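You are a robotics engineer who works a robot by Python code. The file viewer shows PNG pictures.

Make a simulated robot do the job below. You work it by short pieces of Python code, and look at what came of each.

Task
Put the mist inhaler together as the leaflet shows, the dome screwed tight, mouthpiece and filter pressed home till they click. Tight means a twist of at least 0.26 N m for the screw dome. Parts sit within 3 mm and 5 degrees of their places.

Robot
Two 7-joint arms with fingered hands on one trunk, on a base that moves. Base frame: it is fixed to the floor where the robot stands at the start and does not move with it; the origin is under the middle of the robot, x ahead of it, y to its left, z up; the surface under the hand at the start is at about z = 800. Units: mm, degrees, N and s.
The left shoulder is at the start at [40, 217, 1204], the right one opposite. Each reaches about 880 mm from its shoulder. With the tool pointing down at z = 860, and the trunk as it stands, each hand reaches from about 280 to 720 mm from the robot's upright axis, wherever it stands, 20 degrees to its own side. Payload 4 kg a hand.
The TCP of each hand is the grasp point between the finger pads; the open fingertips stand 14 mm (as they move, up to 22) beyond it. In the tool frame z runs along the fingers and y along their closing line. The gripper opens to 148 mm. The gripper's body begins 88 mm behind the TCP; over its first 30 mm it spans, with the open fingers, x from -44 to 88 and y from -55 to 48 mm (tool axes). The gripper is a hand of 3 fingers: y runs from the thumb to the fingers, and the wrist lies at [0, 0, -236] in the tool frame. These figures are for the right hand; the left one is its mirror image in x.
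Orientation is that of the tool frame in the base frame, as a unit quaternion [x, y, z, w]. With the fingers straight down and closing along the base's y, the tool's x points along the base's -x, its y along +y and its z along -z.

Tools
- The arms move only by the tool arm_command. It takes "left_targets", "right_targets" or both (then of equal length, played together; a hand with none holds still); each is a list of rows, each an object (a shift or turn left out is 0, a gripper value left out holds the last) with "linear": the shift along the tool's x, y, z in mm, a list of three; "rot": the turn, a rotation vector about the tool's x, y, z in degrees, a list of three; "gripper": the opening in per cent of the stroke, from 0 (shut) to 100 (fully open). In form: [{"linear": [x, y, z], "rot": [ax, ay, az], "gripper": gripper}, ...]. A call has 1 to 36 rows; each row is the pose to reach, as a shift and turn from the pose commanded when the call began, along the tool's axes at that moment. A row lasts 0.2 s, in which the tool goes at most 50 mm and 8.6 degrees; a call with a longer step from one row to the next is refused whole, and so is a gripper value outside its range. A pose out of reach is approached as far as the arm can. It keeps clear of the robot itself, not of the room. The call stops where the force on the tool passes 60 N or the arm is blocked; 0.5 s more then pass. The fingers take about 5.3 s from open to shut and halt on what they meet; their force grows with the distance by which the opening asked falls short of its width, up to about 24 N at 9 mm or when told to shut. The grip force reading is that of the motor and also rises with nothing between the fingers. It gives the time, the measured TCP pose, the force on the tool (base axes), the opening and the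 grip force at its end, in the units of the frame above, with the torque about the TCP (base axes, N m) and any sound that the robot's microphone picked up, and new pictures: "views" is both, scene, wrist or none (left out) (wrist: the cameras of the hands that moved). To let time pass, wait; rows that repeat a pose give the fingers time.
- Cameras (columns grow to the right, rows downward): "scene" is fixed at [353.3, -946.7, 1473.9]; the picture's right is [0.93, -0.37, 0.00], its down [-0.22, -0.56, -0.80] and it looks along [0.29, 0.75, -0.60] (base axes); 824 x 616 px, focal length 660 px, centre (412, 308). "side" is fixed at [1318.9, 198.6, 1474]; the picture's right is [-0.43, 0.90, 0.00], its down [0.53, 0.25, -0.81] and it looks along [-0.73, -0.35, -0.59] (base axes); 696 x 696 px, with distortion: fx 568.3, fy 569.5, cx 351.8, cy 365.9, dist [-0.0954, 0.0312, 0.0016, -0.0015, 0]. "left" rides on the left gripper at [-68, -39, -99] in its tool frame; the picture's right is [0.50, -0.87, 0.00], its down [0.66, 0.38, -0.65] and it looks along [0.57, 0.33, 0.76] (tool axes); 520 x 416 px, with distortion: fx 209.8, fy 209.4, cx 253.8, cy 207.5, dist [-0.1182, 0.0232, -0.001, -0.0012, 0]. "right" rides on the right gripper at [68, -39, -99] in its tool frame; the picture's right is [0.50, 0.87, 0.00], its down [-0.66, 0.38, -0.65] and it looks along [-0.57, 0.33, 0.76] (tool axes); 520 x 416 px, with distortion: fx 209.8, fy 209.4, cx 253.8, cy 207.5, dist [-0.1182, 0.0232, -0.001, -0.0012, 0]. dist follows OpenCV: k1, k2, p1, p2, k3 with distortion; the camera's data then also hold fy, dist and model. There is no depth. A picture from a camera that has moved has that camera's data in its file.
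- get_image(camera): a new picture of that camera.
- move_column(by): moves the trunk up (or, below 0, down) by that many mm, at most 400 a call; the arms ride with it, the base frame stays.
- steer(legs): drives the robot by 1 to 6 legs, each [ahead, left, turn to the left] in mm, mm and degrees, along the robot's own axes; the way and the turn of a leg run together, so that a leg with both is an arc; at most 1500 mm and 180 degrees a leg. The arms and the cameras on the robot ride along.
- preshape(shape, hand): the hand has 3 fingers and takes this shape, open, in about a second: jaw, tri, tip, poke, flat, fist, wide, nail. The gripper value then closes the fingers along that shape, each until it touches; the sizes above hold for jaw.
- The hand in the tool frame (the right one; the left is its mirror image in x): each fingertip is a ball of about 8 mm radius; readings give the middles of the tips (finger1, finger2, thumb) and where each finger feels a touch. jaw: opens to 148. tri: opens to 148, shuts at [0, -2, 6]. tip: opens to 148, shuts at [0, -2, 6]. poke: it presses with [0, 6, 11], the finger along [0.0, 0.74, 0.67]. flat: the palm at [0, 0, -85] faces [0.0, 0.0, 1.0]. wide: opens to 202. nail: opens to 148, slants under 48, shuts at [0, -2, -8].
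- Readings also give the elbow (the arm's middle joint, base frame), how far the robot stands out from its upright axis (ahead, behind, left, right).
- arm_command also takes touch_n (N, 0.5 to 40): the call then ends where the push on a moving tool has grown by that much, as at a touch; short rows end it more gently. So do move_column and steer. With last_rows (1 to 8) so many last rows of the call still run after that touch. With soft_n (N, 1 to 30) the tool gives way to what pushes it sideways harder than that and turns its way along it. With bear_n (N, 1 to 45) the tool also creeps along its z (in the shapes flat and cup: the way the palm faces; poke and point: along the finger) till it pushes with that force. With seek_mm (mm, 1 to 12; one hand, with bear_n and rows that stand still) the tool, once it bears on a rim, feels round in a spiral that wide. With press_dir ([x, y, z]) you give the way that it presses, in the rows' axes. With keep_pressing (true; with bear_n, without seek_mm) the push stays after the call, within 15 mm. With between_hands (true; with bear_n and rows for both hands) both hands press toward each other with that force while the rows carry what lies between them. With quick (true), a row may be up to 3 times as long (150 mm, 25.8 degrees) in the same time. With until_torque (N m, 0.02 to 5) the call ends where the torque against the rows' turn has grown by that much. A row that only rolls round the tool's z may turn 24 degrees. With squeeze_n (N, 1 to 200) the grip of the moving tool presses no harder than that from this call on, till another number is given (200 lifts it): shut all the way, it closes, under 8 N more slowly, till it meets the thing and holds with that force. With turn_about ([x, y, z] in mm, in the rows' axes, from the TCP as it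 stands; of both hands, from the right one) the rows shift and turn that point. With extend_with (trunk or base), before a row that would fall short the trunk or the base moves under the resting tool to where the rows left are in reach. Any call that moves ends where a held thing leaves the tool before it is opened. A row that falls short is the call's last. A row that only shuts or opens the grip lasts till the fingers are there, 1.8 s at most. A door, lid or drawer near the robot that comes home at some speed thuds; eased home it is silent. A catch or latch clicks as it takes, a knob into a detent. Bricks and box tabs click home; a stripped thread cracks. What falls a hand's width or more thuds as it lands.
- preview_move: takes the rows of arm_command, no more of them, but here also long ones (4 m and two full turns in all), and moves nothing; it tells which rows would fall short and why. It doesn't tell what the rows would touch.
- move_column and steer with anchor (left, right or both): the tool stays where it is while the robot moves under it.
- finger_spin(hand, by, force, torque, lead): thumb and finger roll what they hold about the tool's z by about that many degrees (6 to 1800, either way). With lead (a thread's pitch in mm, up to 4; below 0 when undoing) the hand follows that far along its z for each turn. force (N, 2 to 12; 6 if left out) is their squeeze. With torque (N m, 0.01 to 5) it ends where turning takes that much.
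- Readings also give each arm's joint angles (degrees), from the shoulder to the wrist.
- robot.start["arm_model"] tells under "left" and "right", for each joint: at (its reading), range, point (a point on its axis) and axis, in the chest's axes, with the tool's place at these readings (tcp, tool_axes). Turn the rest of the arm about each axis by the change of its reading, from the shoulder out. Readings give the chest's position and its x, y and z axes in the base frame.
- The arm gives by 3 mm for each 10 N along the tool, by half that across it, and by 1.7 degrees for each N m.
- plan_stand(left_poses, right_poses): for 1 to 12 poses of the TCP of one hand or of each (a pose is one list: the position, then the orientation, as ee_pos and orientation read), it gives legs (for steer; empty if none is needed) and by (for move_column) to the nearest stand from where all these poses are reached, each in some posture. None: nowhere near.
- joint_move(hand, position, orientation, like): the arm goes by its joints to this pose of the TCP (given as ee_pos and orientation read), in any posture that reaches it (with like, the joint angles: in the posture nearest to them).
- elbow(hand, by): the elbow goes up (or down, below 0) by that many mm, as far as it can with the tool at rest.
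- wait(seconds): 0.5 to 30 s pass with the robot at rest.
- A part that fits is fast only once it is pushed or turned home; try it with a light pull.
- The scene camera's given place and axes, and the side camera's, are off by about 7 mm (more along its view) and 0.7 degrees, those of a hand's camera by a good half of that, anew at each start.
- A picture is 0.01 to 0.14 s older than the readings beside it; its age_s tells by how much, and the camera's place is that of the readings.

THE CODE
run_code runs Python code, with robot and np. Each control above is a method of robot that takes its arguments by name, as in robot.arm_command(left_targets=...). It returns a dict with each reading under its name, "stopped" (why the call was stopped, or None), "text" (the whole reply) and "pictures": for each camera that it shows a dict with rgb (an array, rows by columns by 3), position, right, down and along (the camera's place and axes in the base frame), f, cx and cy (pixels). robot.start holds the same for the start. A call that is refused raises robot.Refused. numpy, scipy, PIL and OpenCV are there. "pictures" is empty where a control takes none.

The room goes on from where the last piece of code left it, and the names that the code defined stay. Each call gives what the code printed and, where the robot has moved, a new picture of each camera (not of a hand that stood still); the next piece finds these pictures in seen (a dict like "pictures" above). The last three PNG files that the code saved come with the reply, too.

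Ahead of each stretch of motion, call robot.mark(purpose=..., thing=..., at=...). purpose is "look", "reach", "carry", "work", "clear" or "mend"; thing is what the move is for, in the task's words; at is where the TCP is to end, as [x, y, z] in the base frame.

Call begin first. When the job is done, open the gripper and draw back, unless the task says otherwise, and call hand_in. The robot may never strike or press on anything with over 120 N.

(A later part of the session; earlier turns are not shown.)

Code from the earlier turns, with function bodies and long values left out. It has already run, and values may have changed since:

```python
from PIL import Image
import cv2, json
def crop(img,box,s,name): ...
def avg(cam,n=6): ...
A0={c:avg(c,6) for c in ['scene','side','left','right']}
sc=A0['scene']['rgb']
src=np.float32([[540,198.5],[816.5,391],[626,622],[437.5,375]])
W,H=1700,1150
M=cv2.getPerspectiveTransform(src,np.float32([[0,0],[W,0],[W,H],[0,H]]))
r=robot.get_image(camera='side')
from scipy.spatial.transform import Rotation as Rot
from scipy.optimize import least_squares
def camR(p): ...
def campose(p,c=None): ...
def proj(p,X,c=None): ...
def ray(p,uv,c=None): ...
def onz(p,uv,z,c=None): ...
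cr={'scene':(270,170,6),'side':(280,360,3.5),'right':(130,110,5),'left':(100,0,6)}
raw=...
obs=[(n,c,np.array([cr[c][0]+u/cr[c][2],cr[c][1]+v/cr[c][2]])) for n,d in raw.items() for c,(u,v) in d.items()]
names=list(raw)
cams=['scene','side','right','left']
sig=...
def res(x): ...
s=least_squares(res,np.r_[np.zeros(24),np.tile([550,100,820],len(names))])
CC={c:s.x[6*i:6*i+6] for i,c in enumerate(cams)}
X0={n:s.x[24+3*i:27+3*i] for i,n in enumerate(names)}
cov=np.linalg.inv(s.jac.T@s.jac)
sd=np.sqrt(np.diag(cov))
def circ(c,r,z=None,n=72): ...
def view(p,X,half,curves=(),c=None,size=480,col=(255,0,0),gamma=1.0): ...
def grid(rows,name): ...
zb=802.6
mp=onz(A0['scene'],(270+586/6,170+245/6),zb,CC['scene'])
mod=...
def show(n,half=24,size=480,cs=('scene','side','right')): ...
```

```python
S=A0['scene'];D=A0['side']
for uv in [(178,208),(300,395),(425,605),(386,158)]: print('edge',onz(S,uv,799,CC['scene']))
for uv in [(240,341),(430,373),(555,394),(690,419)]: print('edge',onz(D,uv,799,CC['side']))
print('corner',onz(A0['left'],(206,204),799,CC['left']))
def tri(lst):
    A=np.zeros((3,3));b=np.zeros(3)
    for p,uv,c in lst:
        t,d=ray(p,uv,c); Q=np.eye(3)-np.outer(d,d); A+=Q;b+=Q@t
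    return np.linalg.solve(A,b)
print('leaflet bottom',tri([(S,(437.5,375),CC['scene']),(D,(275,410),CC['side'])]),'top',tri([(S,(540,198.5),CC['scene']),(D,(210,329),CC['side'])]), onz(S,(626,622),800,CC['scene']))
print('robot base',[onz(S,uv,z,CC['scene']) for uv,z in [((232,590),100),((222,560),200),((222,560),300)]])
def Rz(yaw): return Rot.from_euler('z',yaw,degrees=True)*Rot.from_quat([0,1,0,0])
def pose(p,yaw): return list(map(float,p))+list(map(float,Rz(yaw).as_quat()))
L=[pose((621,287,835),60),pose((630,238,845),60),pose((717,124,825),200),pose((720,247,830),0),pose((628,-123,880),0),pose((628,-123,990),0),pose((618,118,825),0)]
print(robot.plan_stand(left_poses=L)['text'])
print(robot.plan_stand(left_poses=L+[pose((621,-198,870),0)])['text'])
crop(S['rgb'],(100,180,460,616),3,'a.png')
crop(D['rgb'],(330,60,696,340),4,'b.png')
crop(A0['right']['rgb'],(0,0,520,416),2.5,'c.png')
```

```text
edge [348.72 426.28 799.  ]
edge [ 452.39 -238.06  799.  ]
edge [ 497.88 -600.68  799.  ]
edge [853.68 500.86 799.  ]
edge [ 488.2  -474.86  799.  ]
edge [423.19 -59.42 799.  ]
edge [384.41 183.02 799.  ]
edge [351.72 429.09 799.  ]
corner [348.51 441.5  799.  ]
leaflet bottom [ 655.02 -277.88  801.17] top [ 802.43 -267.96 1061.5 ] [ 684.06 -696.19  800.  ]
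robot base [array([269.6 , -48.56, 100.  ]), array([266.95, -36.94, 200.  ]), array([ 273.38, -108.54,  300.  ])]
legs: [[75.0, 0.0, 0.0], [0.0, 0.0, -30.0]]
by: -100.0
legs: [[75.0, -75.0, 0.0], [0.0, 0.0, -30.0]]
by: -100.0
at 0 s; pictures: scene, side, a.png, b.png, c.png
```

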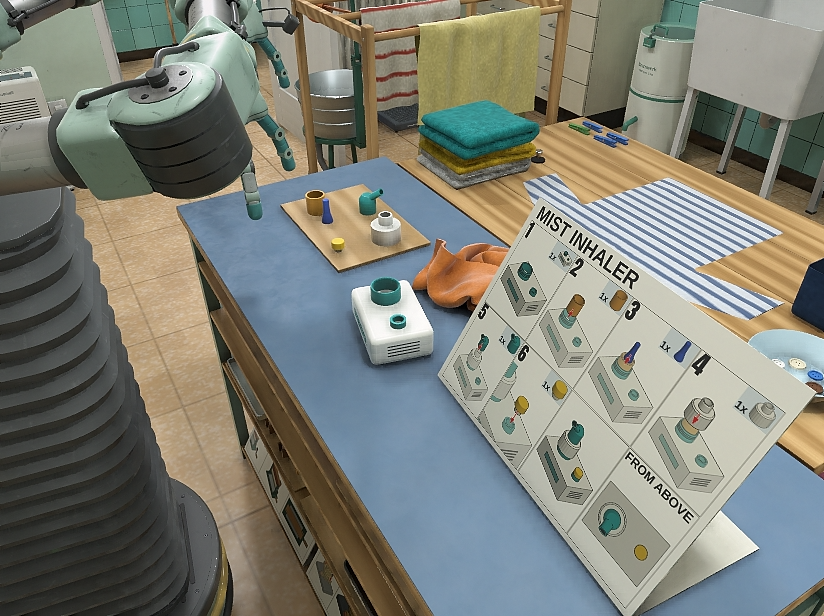

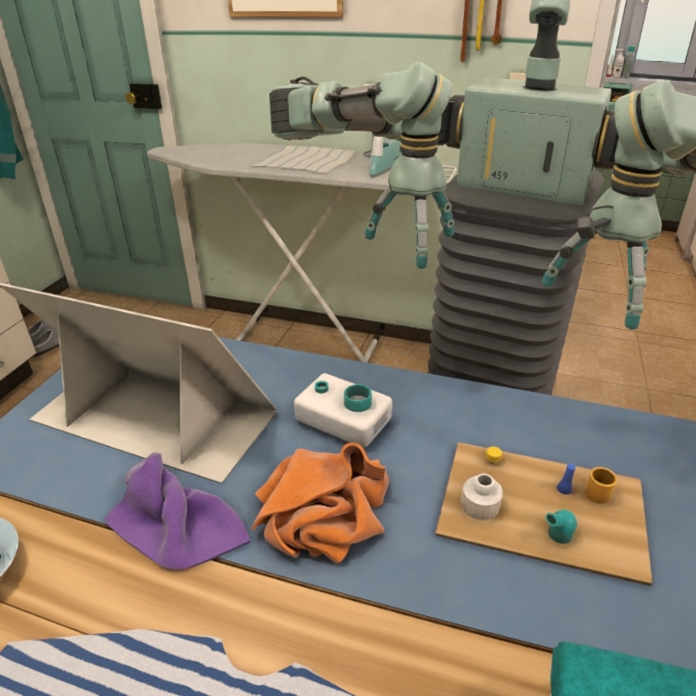

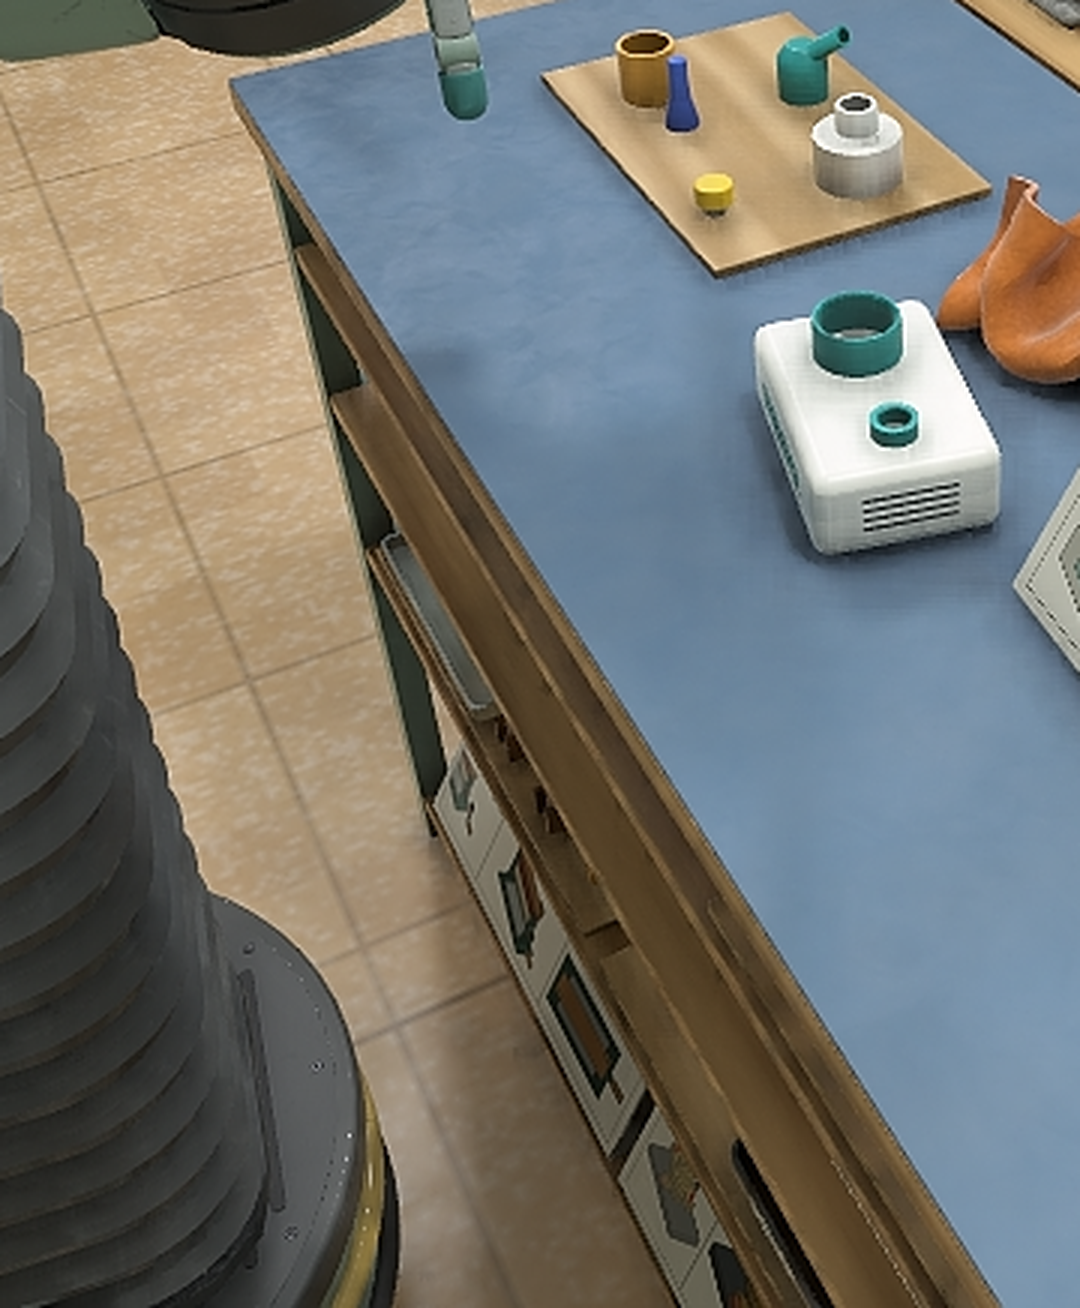

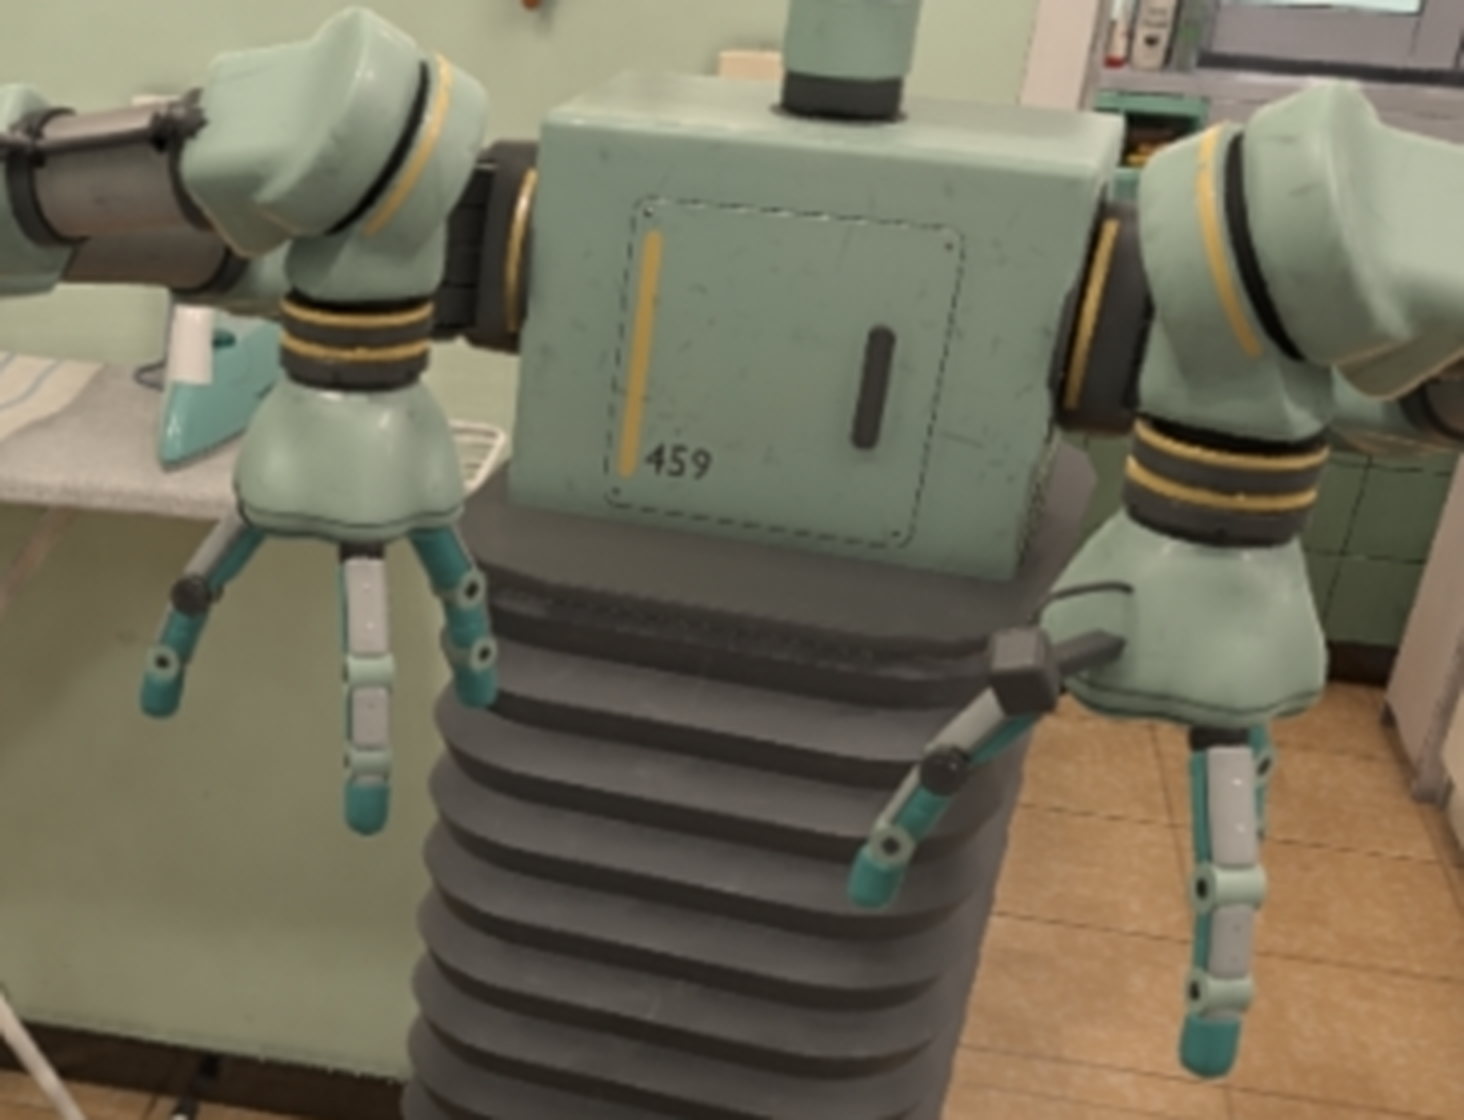

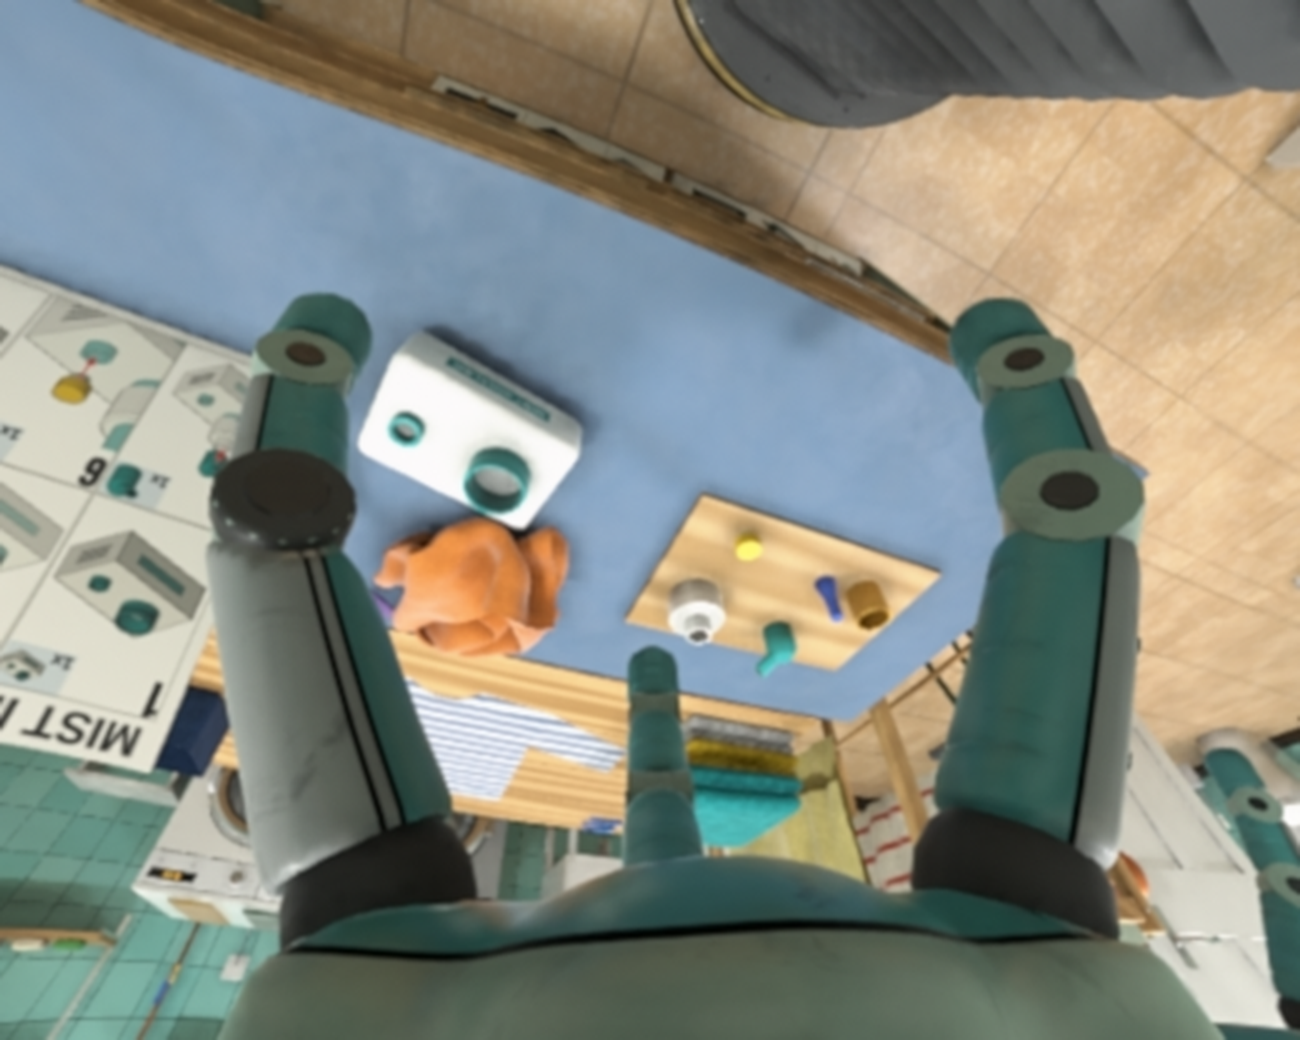

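```python
im=S['rgb'].copy()
for z in [799,600,400,200,100,0]:
    pts=np.array([[414-0.1445*y,y,z] for y in np.linspace(-500,441,60)])
    for q in proj(S,pts,CC['scene']): cv2.circle(im,(int(q[0]),int(q[1])),1,(255,0,0),-1)
crop(im,(100,180,460,616),3,'a.png')
im=A0['right']['rgb'].copy()
for z in [799,400,100,0]:
    pts=np.array([[414-0.1445*y,y,z] for y in np.linspace(-500,441,60)])
    for q in proj(A0['right'],pts,CC['right']): cv2.circle(im,(int(q[0]),int(q[1])),0,(255,0,0),-1)
crop(im,(0,0,520,200),3,'b.png')
AM=robot.start['arm_model']
def fk(h,q):
    m=AM[h]; R=np.eye(3); t=np.zeros(3); pts=[]
    for i in range(7):
        p=np.array(m['point'][i]); a=np.array(m['axis'][i]); a=a/np.linalg.norm(a)
        Ri=Rot.from_rotvec(a*np.radians(q[i]-m['at'][i])).as_matrix()
        pts.append(R@p+t); t=R@(p-Ri@p)+t; R=R@Ri
    return R@np.array(m['tcp'])+t, R@np.array(m['tool_axes']).T, pts
def ik(h,p,R,base,q0=None):
    m=AM[h]; q0=np.array(m['at'] if q0 is None else q0)
    B=Rot.from_euler('z',base[2],degrees=True).as_matrix(); o=np.array([base[0],base[1],0])+B@np.array([6,0,1203.4])
    pc=B.T@(np.array(p)-o); Rc=B.T@R.as_matrix()
    def f(q):
        a,b,pts=fk(h,q); return np.r_[a-pc,300*Rot.from_matrix(b@Rc.T).as_rotvec(),(q-q0)[:6]*.01]
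    rg=np.array(m['range']); s=least_squares(f,q0,bounds=(rg[:,0],rg[:,1]))
    return s.x,np.linalg.norm(s.fun[:6]),B@fk(h,s.x)[2][3]+o
base=(95,-50,-10)
for n,p in [('cup',(621,287,835)),('dome',(717,124,825)),('mp',(720,247,830)),('big',(628,-123,890)),('bigup',(628,-123,990)),('fil',(618,118,825)),('small',(621,-198,875))]:
    print(n,*ik('left',p,Rz(0),base))
def Rtilt(az,th):
    h=np.array([np.cos(np.radians(az)),np.sin(np.radians(az)),0]);Z=np.array([0,0,1.]);t=np.radians(th)
    y=-np.cos(t)*h-np.sin(t)*Z; z=np.sin(t)*h-np.cos(t)*Z
    return Rot.from_matrix(np.c_[np.cross(y,z),y,z])
for az in (30,45,60):
    R=Rtilt(az,48); p=np.array([595,-208,850])-R.apply([0,6,11])
    print(az,p,*ik('right',p,R,base,[99,30,-80,110,-121,125,0]))
```

```text
cup [  72.94   64.66  -91.3    94.07 -124.42   88.23  -75.19] 0.0016855666045858808 [ 399.94  437.82 1150.97]
dome [  73.36   36.13  -86.96   69.62 -128.69   94.81  -74.46] 0.0013480638840720582 [ 501.17  291.92 1117.97]
mp [  72.75   47.26  -85.77   66.57 -125.13   93.05  -88.15] 0.00142976743740073 [ 469.98  355.07 1127.91]
big [  80.68   11.96  -89.9    78.05 -131.16  104.51  -46.53] 0.0011749207619952324 [ 533.7   139.12 1147.39]
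bigup [  90.77   12.42  -87.64   79.79 -126.71  113.36  -49.86] 0.001045777235804618 [ 538.19  141.25 1212.35]
fil [  72.38   46.03  -90.8    98.47 -132.35   94.21  -54.38] 0.001203165631505553 [ 472.68  348.6  1122.12]
small [  79.41   -0.47  -90.41   63.91 -131.21  102.8   -47.27] 0.0023891186082887713 [ 519.93   60.96 1138.86]
30 [ 591.4  -210.08  861.82] [  43.97   40.52  -65.53  117.17 -164.     64.36   15.06] 5.447745772834236 [ 271.1  -521.25 1001.29]
45 [ 592.06 -210.94  861.82] [  47.35   43.08  -66.96  111.09 -140.74   52.82   -5.58] 0.003259745331342727 [ 272.76 -534.48 1020.37]
60 [ 592.92 -211.6   861.82] [  43.93   39.88  -56.28  101.69 -119.96   61.03  -42.58] 0.002841171971356941 [ 274.81 -520.37 1003.44]
at 0 s; pictures: a.png, b.png
```

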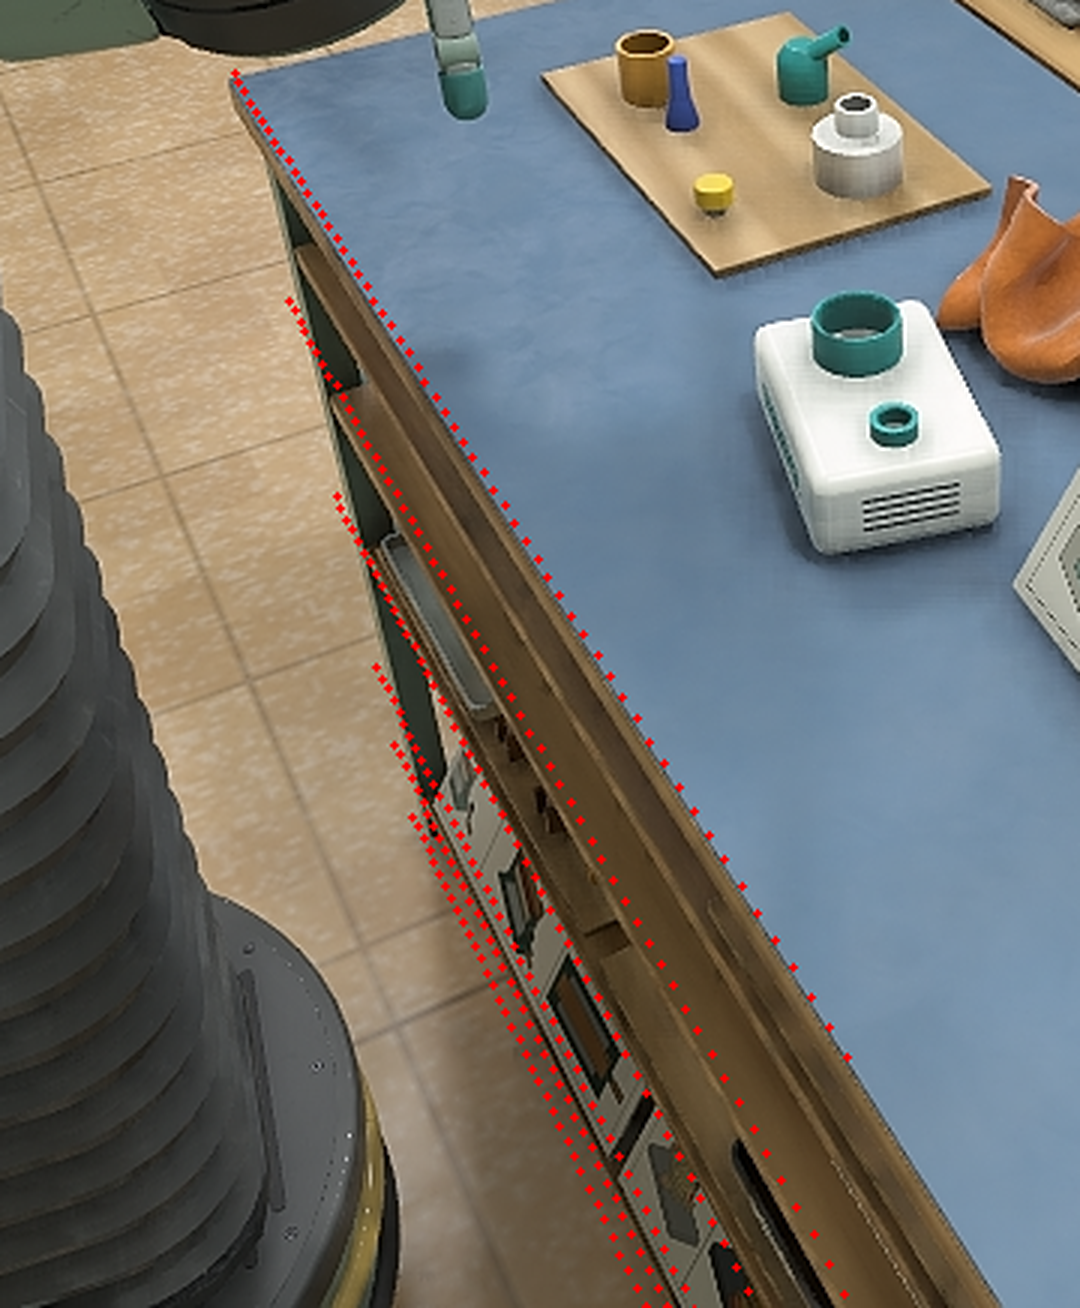

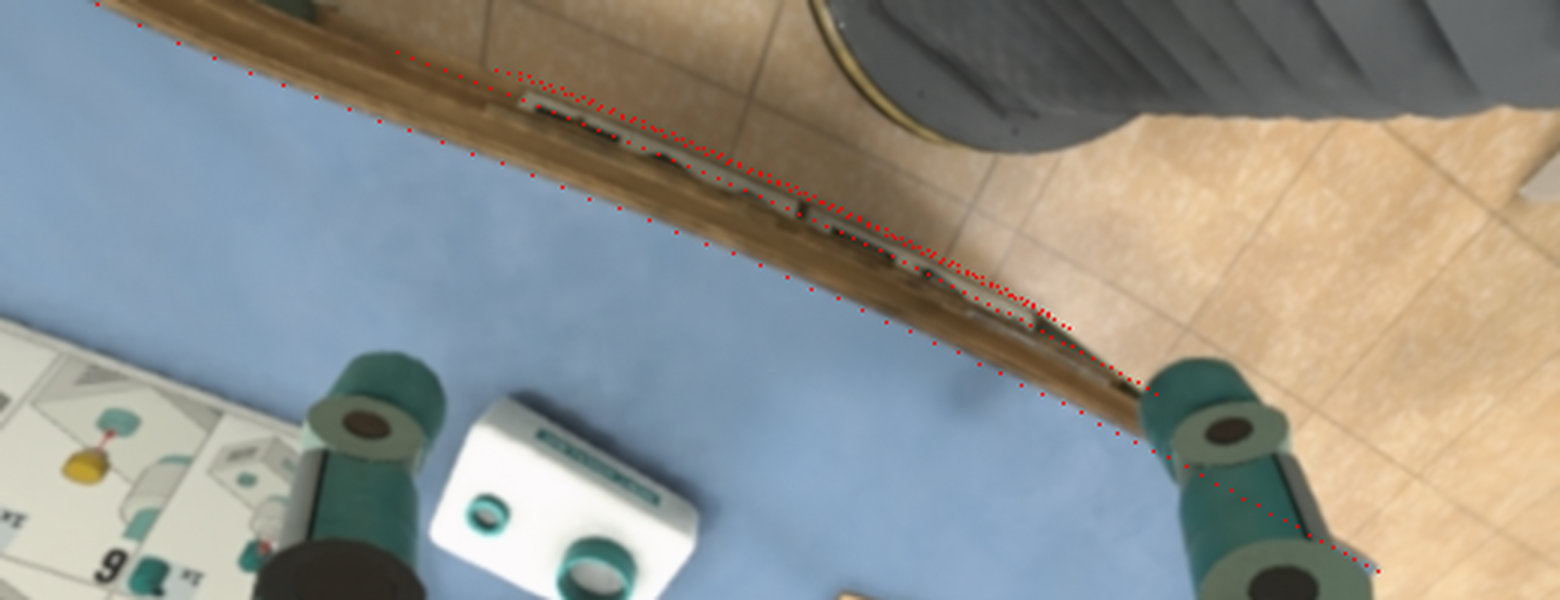

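```python
ST=dict(robot.start)
def upd(r,show=('left',)):
    for k,v in r.items():
        if k not in('pictures',): ST[k]=v
    extra=[l for l in r['text'].split('\n') if not l.startswith(('left_','right_','trunk','stands','chest axes'))]
    print(' | '.join(extra))
    for h in show:
        R=Rot.from_quat(ST[h+'_orientation'])
        e=(R*Rot.from_quat([0,1,0,0]).inv()).as_euler('zyx',degrees=True)
        print(h,'pos',ST[h+'_ee_pos'],'yaw,tilt',e,'F',ST[h+'_wrist_force'],'T',ST[h+'_ft_torque'],'open',ST[h+'_opening'],'gf',ST[h+'_gripper_force'],'\n  tips',ST[h+'_fingertips'],'q',ST[h+'_joint angles'])
        known=['ee_pos','orientation','wrist_force','ft_torque','opening','gripper_force','shape','fingertips','joint angles','elbow']
        for l in r['text'].split('\n'):
            if l.startswith(h+'_') and l.split(':')[0][len(h)+1:] not in known: print('  ',l)
    return r
robot.mark(purpose='reach',thing='medicine cup',at=[632,73,1095])
r=upd(robot.steer(legs=[[99,-41.5,-10]]),('left','right'))
```

```text
time: 2.1 | robot x, y, heading: [93.1, -48.3, -9.8] | chest position: [98.9, -49.9, 1203.5]
left pos [631.5, 73.4, 1096.2] yaw,tilt [-9.98  0.01 -0.11] F [0.0, 0.1, -1.1] T [0.0, 0.03, -0.01] open 147.9 gf 0.1 
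  tips [[-71.4, 40.8, 7.4], [70.9, 40.2, 5.9], [-0.2, -82.5, 6.3]] q [103.7, 39.8, -86.8, 95.8, -122.4, 125.4, -76.7]
right pos [506.3, -234.3, 1085.8] yaw,tilt [-10.1    0.11   0.01] F [-0.3, -0.3, 0.0] T [-0.02, 0.0, 0.0] open 148.0 gf 0.0 
  tips [[71.0, 41.1, 6.4], [-71.1, 40.8, 6.2], [-0.5, -82.4, 6.1]] q [99.5, 30.4, -80.0, 110.1, -121.4, 125.7, 127.5]
at 2 s; pictures: scene, right, left, side
```

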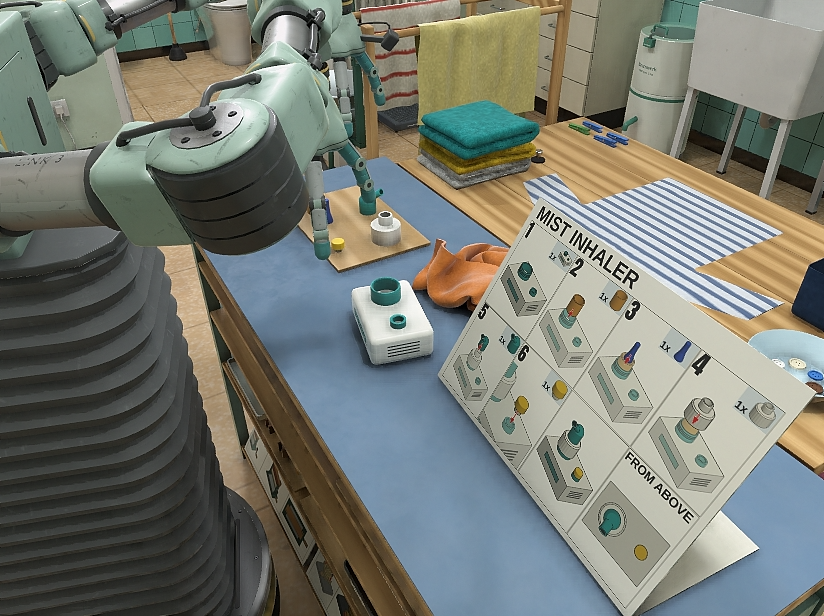

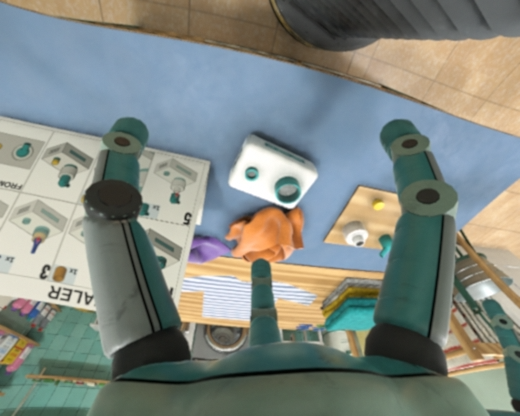

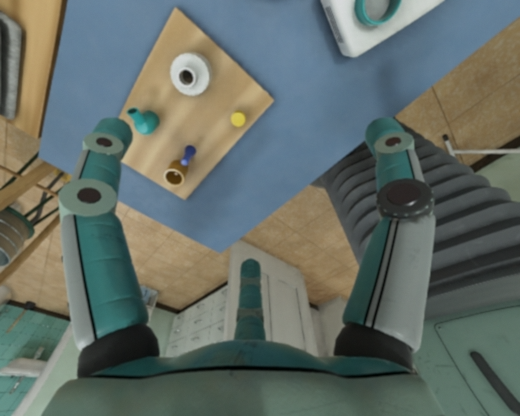

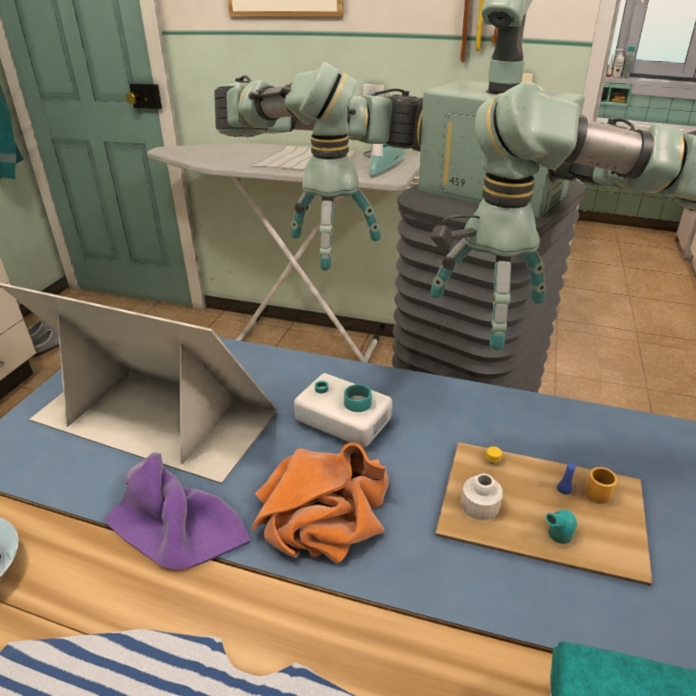

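```python
from scipy.spatial.transform import Slerp
def snap(cam,n=5):
    p=avg(cam,n)
    for h in('left','right'):
        p[h+'_p']=np.array(ST[h+'_ee_pos'],float); p[h+'_R']=Rot.from_quat(ST[h+'_orientation']); p[h+'_tips']=np.array(ST[h+'_fingertips'],float)
    p['cam']=cam
    return p
for c in A0:
    A0[c]['cam']=c
    for h in('left','right'):
        A0[c][h+'_p']=np.array(robot.start[h+'_ee_pos'],float); A0[c][h+'_R']=Rot.from_quat(robot.start[h+'_orientation']); A0[c][h+'_tips']=np.array(robot.start[h+'_fingertips'],float)
A1={c:snap(c) for c in cams}
def cur(h): return np.array(ST[h+'_ee_pos'],float),Rot.from_quat(ST[h+'_orientation'])
def yawof(R): return (R*Rot.from_quat([0,1,0,0]).inv()).as_euler('zyx',degrees=True)[0]
def torows(h,ps,Rs,g=None,org=None):
    p0,R0=cur(h) if org is None else org; rows=[]; prev=np.zeros(3)
    for i,(p,R) in enumerate(zip(ps,Rs)):
        rv=(R0.inv()*R).as_rotvec(); n=np.linalg.norm(rv)
        if n>1e-6:
            alt=rv*(n-2*np.pi)/n
            if np.linalg.norm(alt-prev)<np.linalg.norm(rv-prev): rv=alt
        prev=rv
        row={'linear':[float(v) for v in R0.inv().apply(np.array(p)-p0)],'rot':[float(v) for v in np.degrees(rv)]}
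        if g is not None:
            gi=g[i] if hasattr(g,'__len__') else g
            if gi is not None: row['gripper']=float(np.clip(gi/1.48,0,100))
        rows.append(row)
    return rows
def ease(n):
    w=np.ones(n)
    if n>=6: w[0]=.55; w[-1]=.4; w[-2]=.75
    return np.cumsum(w)/w.sum()
def curve(pts,it=3):
    P=np.array(pts,float)
    for k in range(it):
        if len(P)<3: break
        Q=[P[0]]
        for i in range(len(P)-1):
            if i>0: Q.append(.75*P[i]+.25*P[i+1])
            if i<len(P)-2: Q.append(.25*P[i]+.75*P[i+1])
        Q.append(P[-1]); P=np.array(Q)
    s=np.r_[0,np.cumsum(np.linalg.norm(np.diff(P,axis=0),axis=1))]
    return (lambda u: np.array([np.interp(u*s[-1],s,P[:,j]) for j in range(3)])), s[-1]
def path(h,way,R1=None,dyaw=None,n=None,step=35,g=None,rstep=8.0):
    p0,R0=cur(h); f,Ln=curve([p0]+list(way))
    if dyaw is not None:
        y0=yawof(R0); E=(R0*Rz(y0).inv()).as_rotvec(); ang=abs(dyaw)
        fr=lambda u: Rot.from_rotvec(E*(1-u))*Rz(y0+dyaw*u)
    else:
        R1=R0 if R1 is None else R1; rv=(R0.inv()*R1).as_rotvec(); ang=np.degrees(np.linalg.norm(rv)); fr=lambda u:R0*Rot.from_rotvec(rv*u)
    if n is None:
        m=max(Ln/step,ang/rstep,1); n=int(np.ceil(m+(1.3 if m>4.7 else 0)))
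    us=ease(n)
    return torows(h,[f(u) for u in us],[fr(u) for u in us],g)
RH=Rtilt(50,48); presspt=np.array([596,-207,850.])
pH=presspt+[0,0,45]-RH.apply([0,6,11])
rr=path('right',[pH],R1=RH); print(len(rr))
lr=path('left',[[622,280,980],[620.8,287,890]],dyaw=70,n=len(rr),g=64)
print(robot.preview_move(left_targets=lr,right_targets=rr)['text'])
crop(A1['left']['rgb'],(100,0,420,210),4.5,'a.png')
crop(A1['right']['rgb'],(210,120,410,270),6,'b.png')
crop(np.ascontiguousarray(A1['right']['rgb'][::-1,::-1]),(300,100,520,300),6,'c.png')
```

```text
21
every row is in reach
left fingertips at the last pose, as now bent (base frame): [[620.0, 369.0, 885.0], [549.0, 246.0, 885.0], [691.0, 246.0, 885.0]]
right fingertips at the last pose, as now bent (base frame): [[632.0, -274.0, 872.0], [524.0, -183.0, 872.0], [631.0, -166.0, 964.0]]
at 2 s; pictures: scene, side, a.png, b.png, c.png
```

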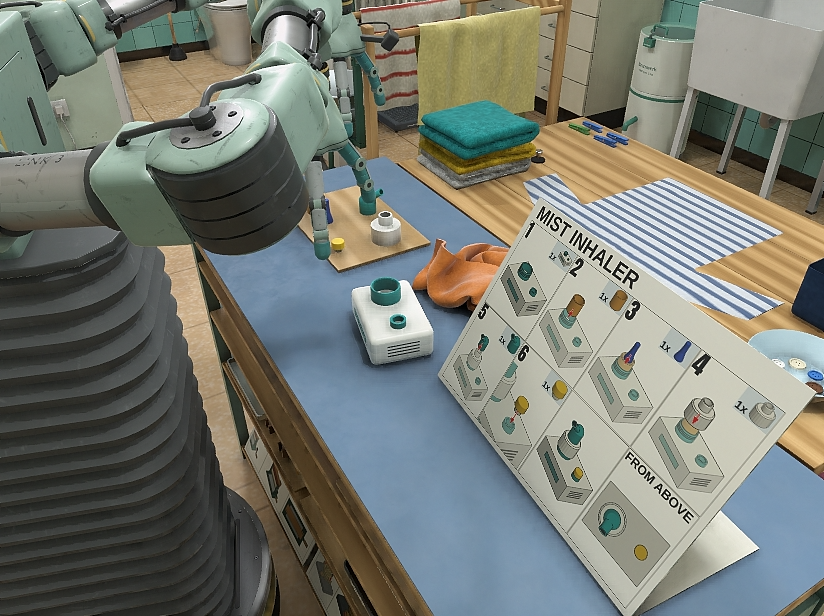

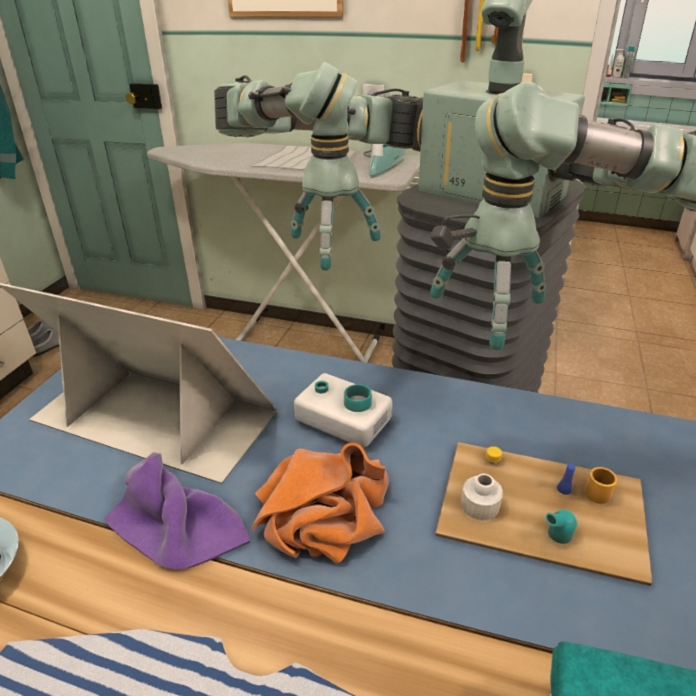

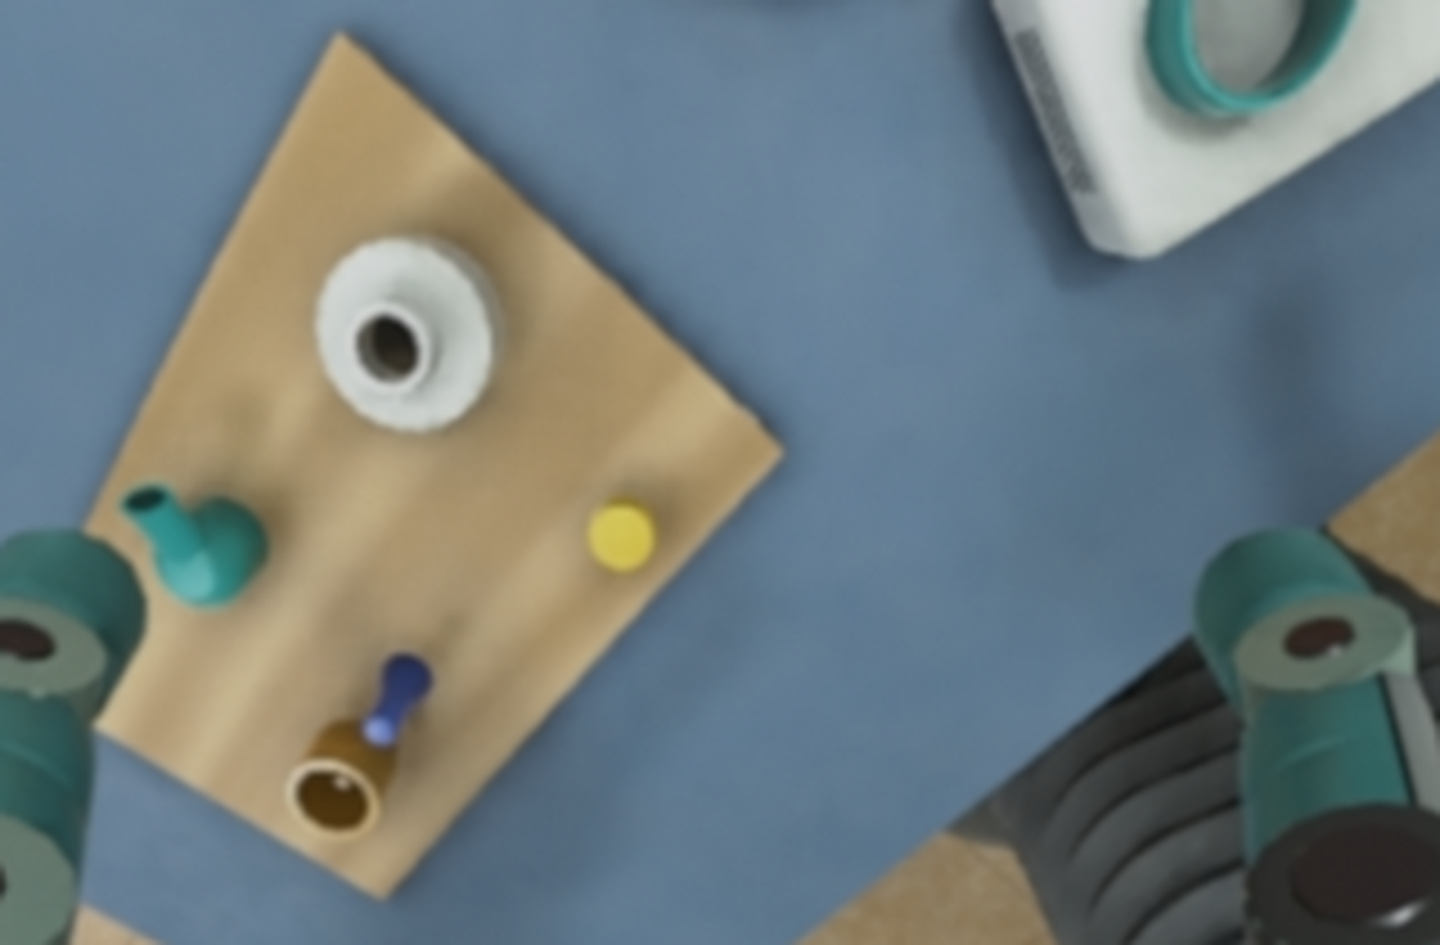

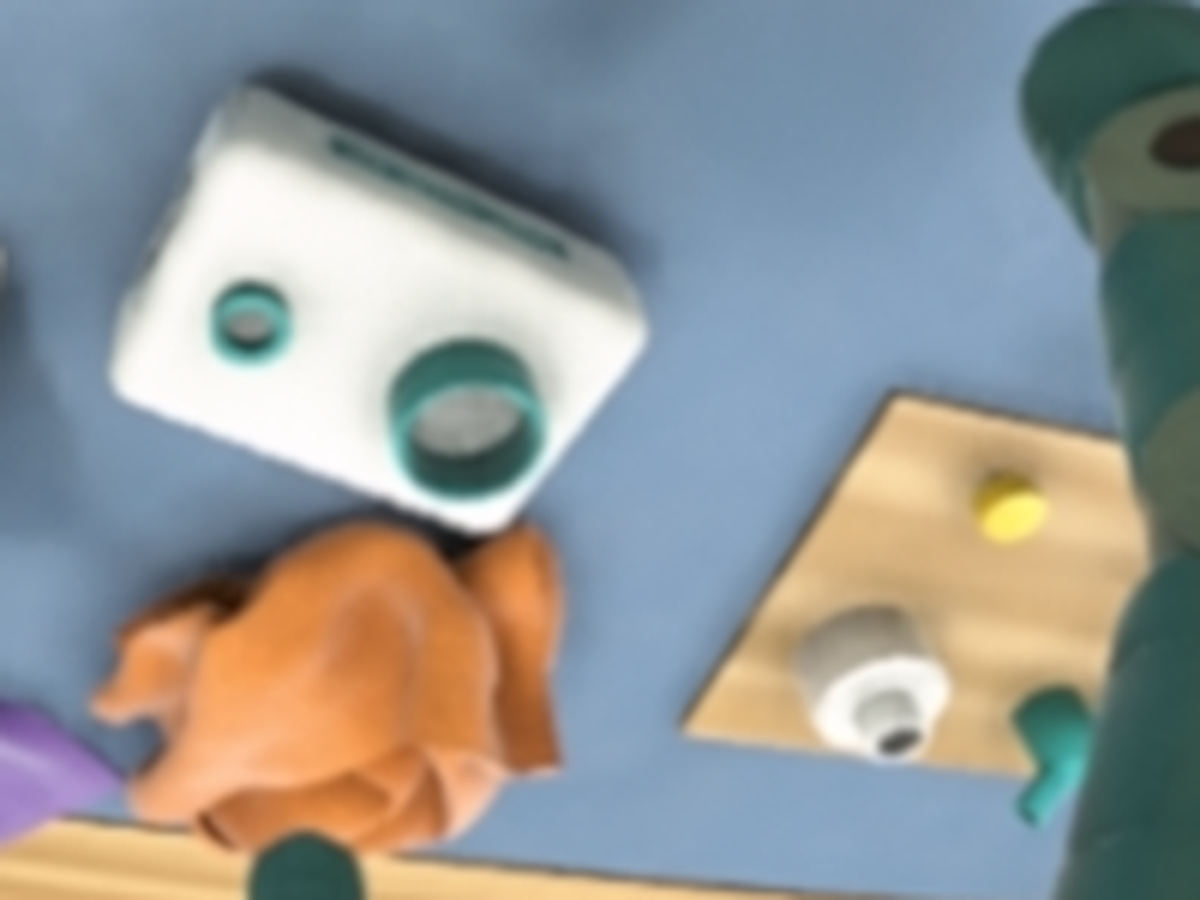

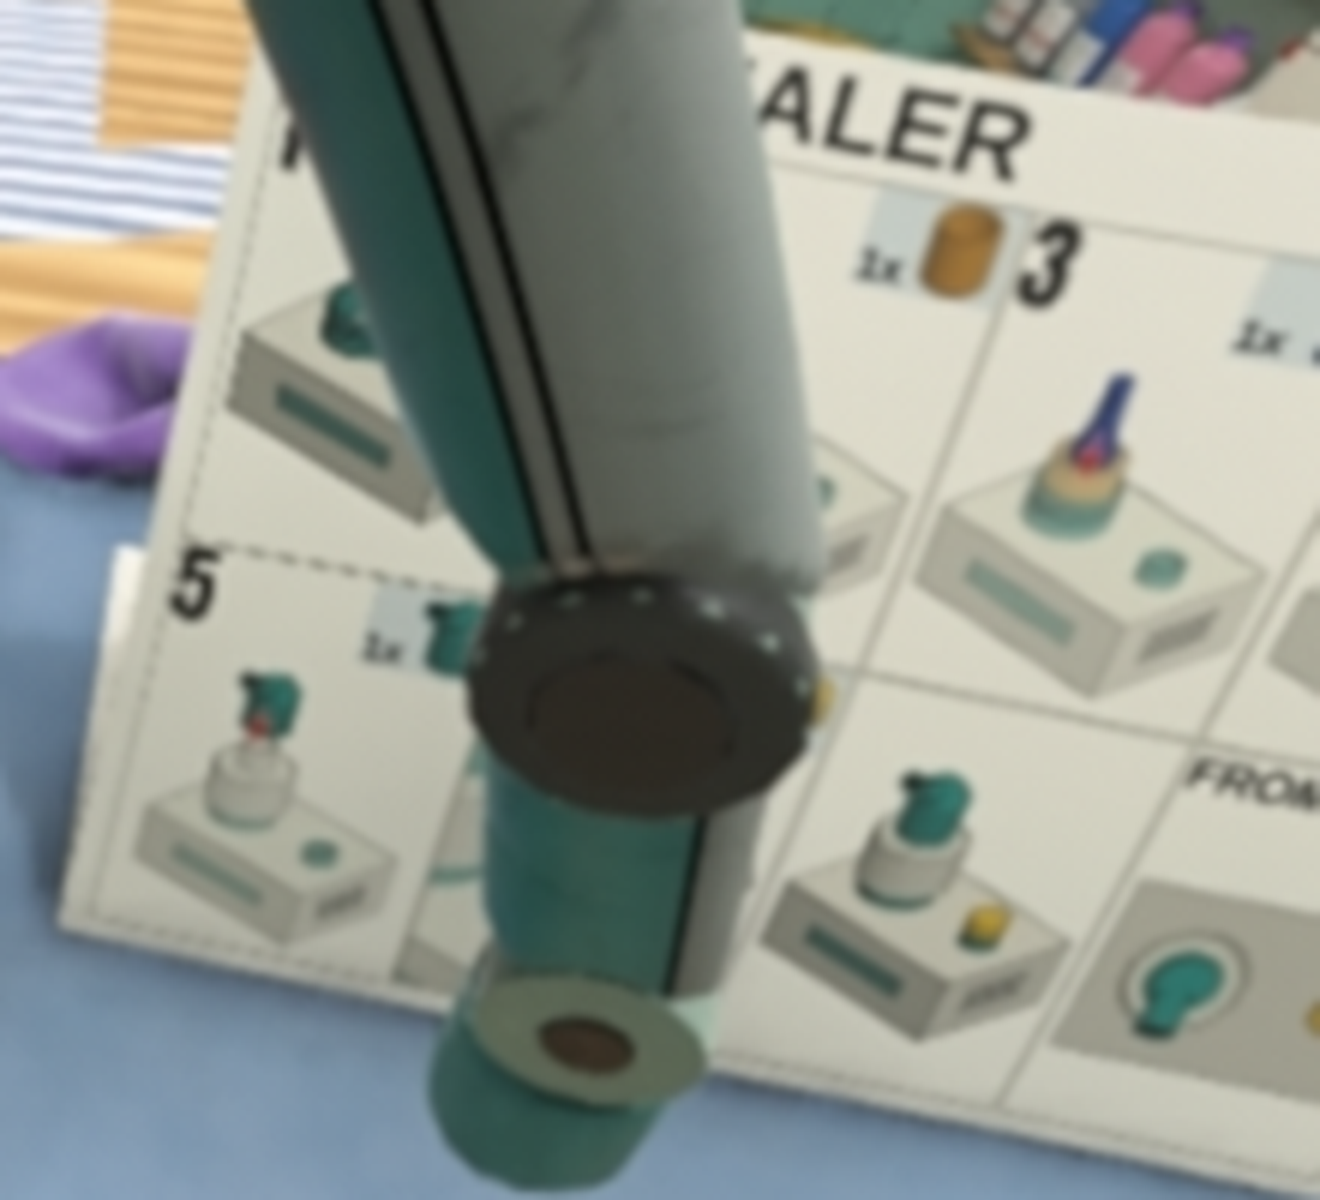

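```python
robot.mark(purpose='reach',thing='inhaler base',at=[float(v) for v in pH])
r=upd(robot.preshape(shape='poke',hand='right'),('right',))
rr=path('right',[pH],R1=RH)
lr=path('left',[[622,280,980],[620.8,287,890]],dyaw=70,n=len(rr),g=62)
robot.mark(purpose='reach',thing='medicine cup',at=[620.8,287,890])
r=upd(robot.arm_command(left_targets=lr,right_targets=rr),('left','right'))
A2={c:snap(c) for c in cams}
crop(A2['left']['rgb'],(0,0,520,416),2.5,'a.png')
crop(A2['right']['rgb'],(0,0,520,416),2.5,'b.png')
crop(A2['side']['rgb'],(220,180,696,560),3,'c.png')
```

```text
time: 3.8 | robot x, y, heading: [93.1, -48.3, -9.8] | chest position: [100.2, -49.7, 1203.9]
right pos [507.6, -236.3, 1084.7] yaw,tilt [-10.1    0.22   0.13] F [0.1, 0.5, 0.3] T [0.03, 0.0, 0.0] open 0.0 gf 0.0 
  tips [[15.2, 8.0, -28.5], [-14.9, 8.2, -28.8], [-0.2, 4.9, 4.5]] q [99.5, 30.4, -80.1, 110.1, -121.4, 125.6, 127.5]
time: 9.5 | left joints allow a turn about the tool's z of: [160.0, -210.0] | right joints allow a turn about the tool's z of: [230.0, -240.0] | robot x, y, heading: [93.1, -48.3, -9.8] | chest position: [98.6, -48.9, 1204.4]
left pos [619.6, 287.3, 891.3] yaw,tilt [60.    0.3  -0.17] F [-0.8, 0.0, 0.8] T [-0.02, -0.01, 0.01] open 61.4 gf 0.0 
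  tips [[-33.5, 20.0, 5.6], [33.3, 19.6, 6.1], [0.5, -39.8, 6.3]] q [71.8, 67.0, -79.0, 98.8, -130.0, 102.9, -20.6]
right pos [591.4, -209.2, 908.5] yaw,tilt [150.67 -28.76  40.32] F [-0.5, 0.0, -0.3] T [-0.05, 0.0, 0.0] open 0.0 gf 0.1 
  tips [[16.1, 8.4, -33.4], [-16.0, 9.6, -31.9], [0.3, 0.1, 5.5]] q [89.0, 44.4, -116.0, 113.7, -135.3, 23.7, 27.7]
at 10 s; pictures: scene, right, left, side, a.png, b.png, c.png
```

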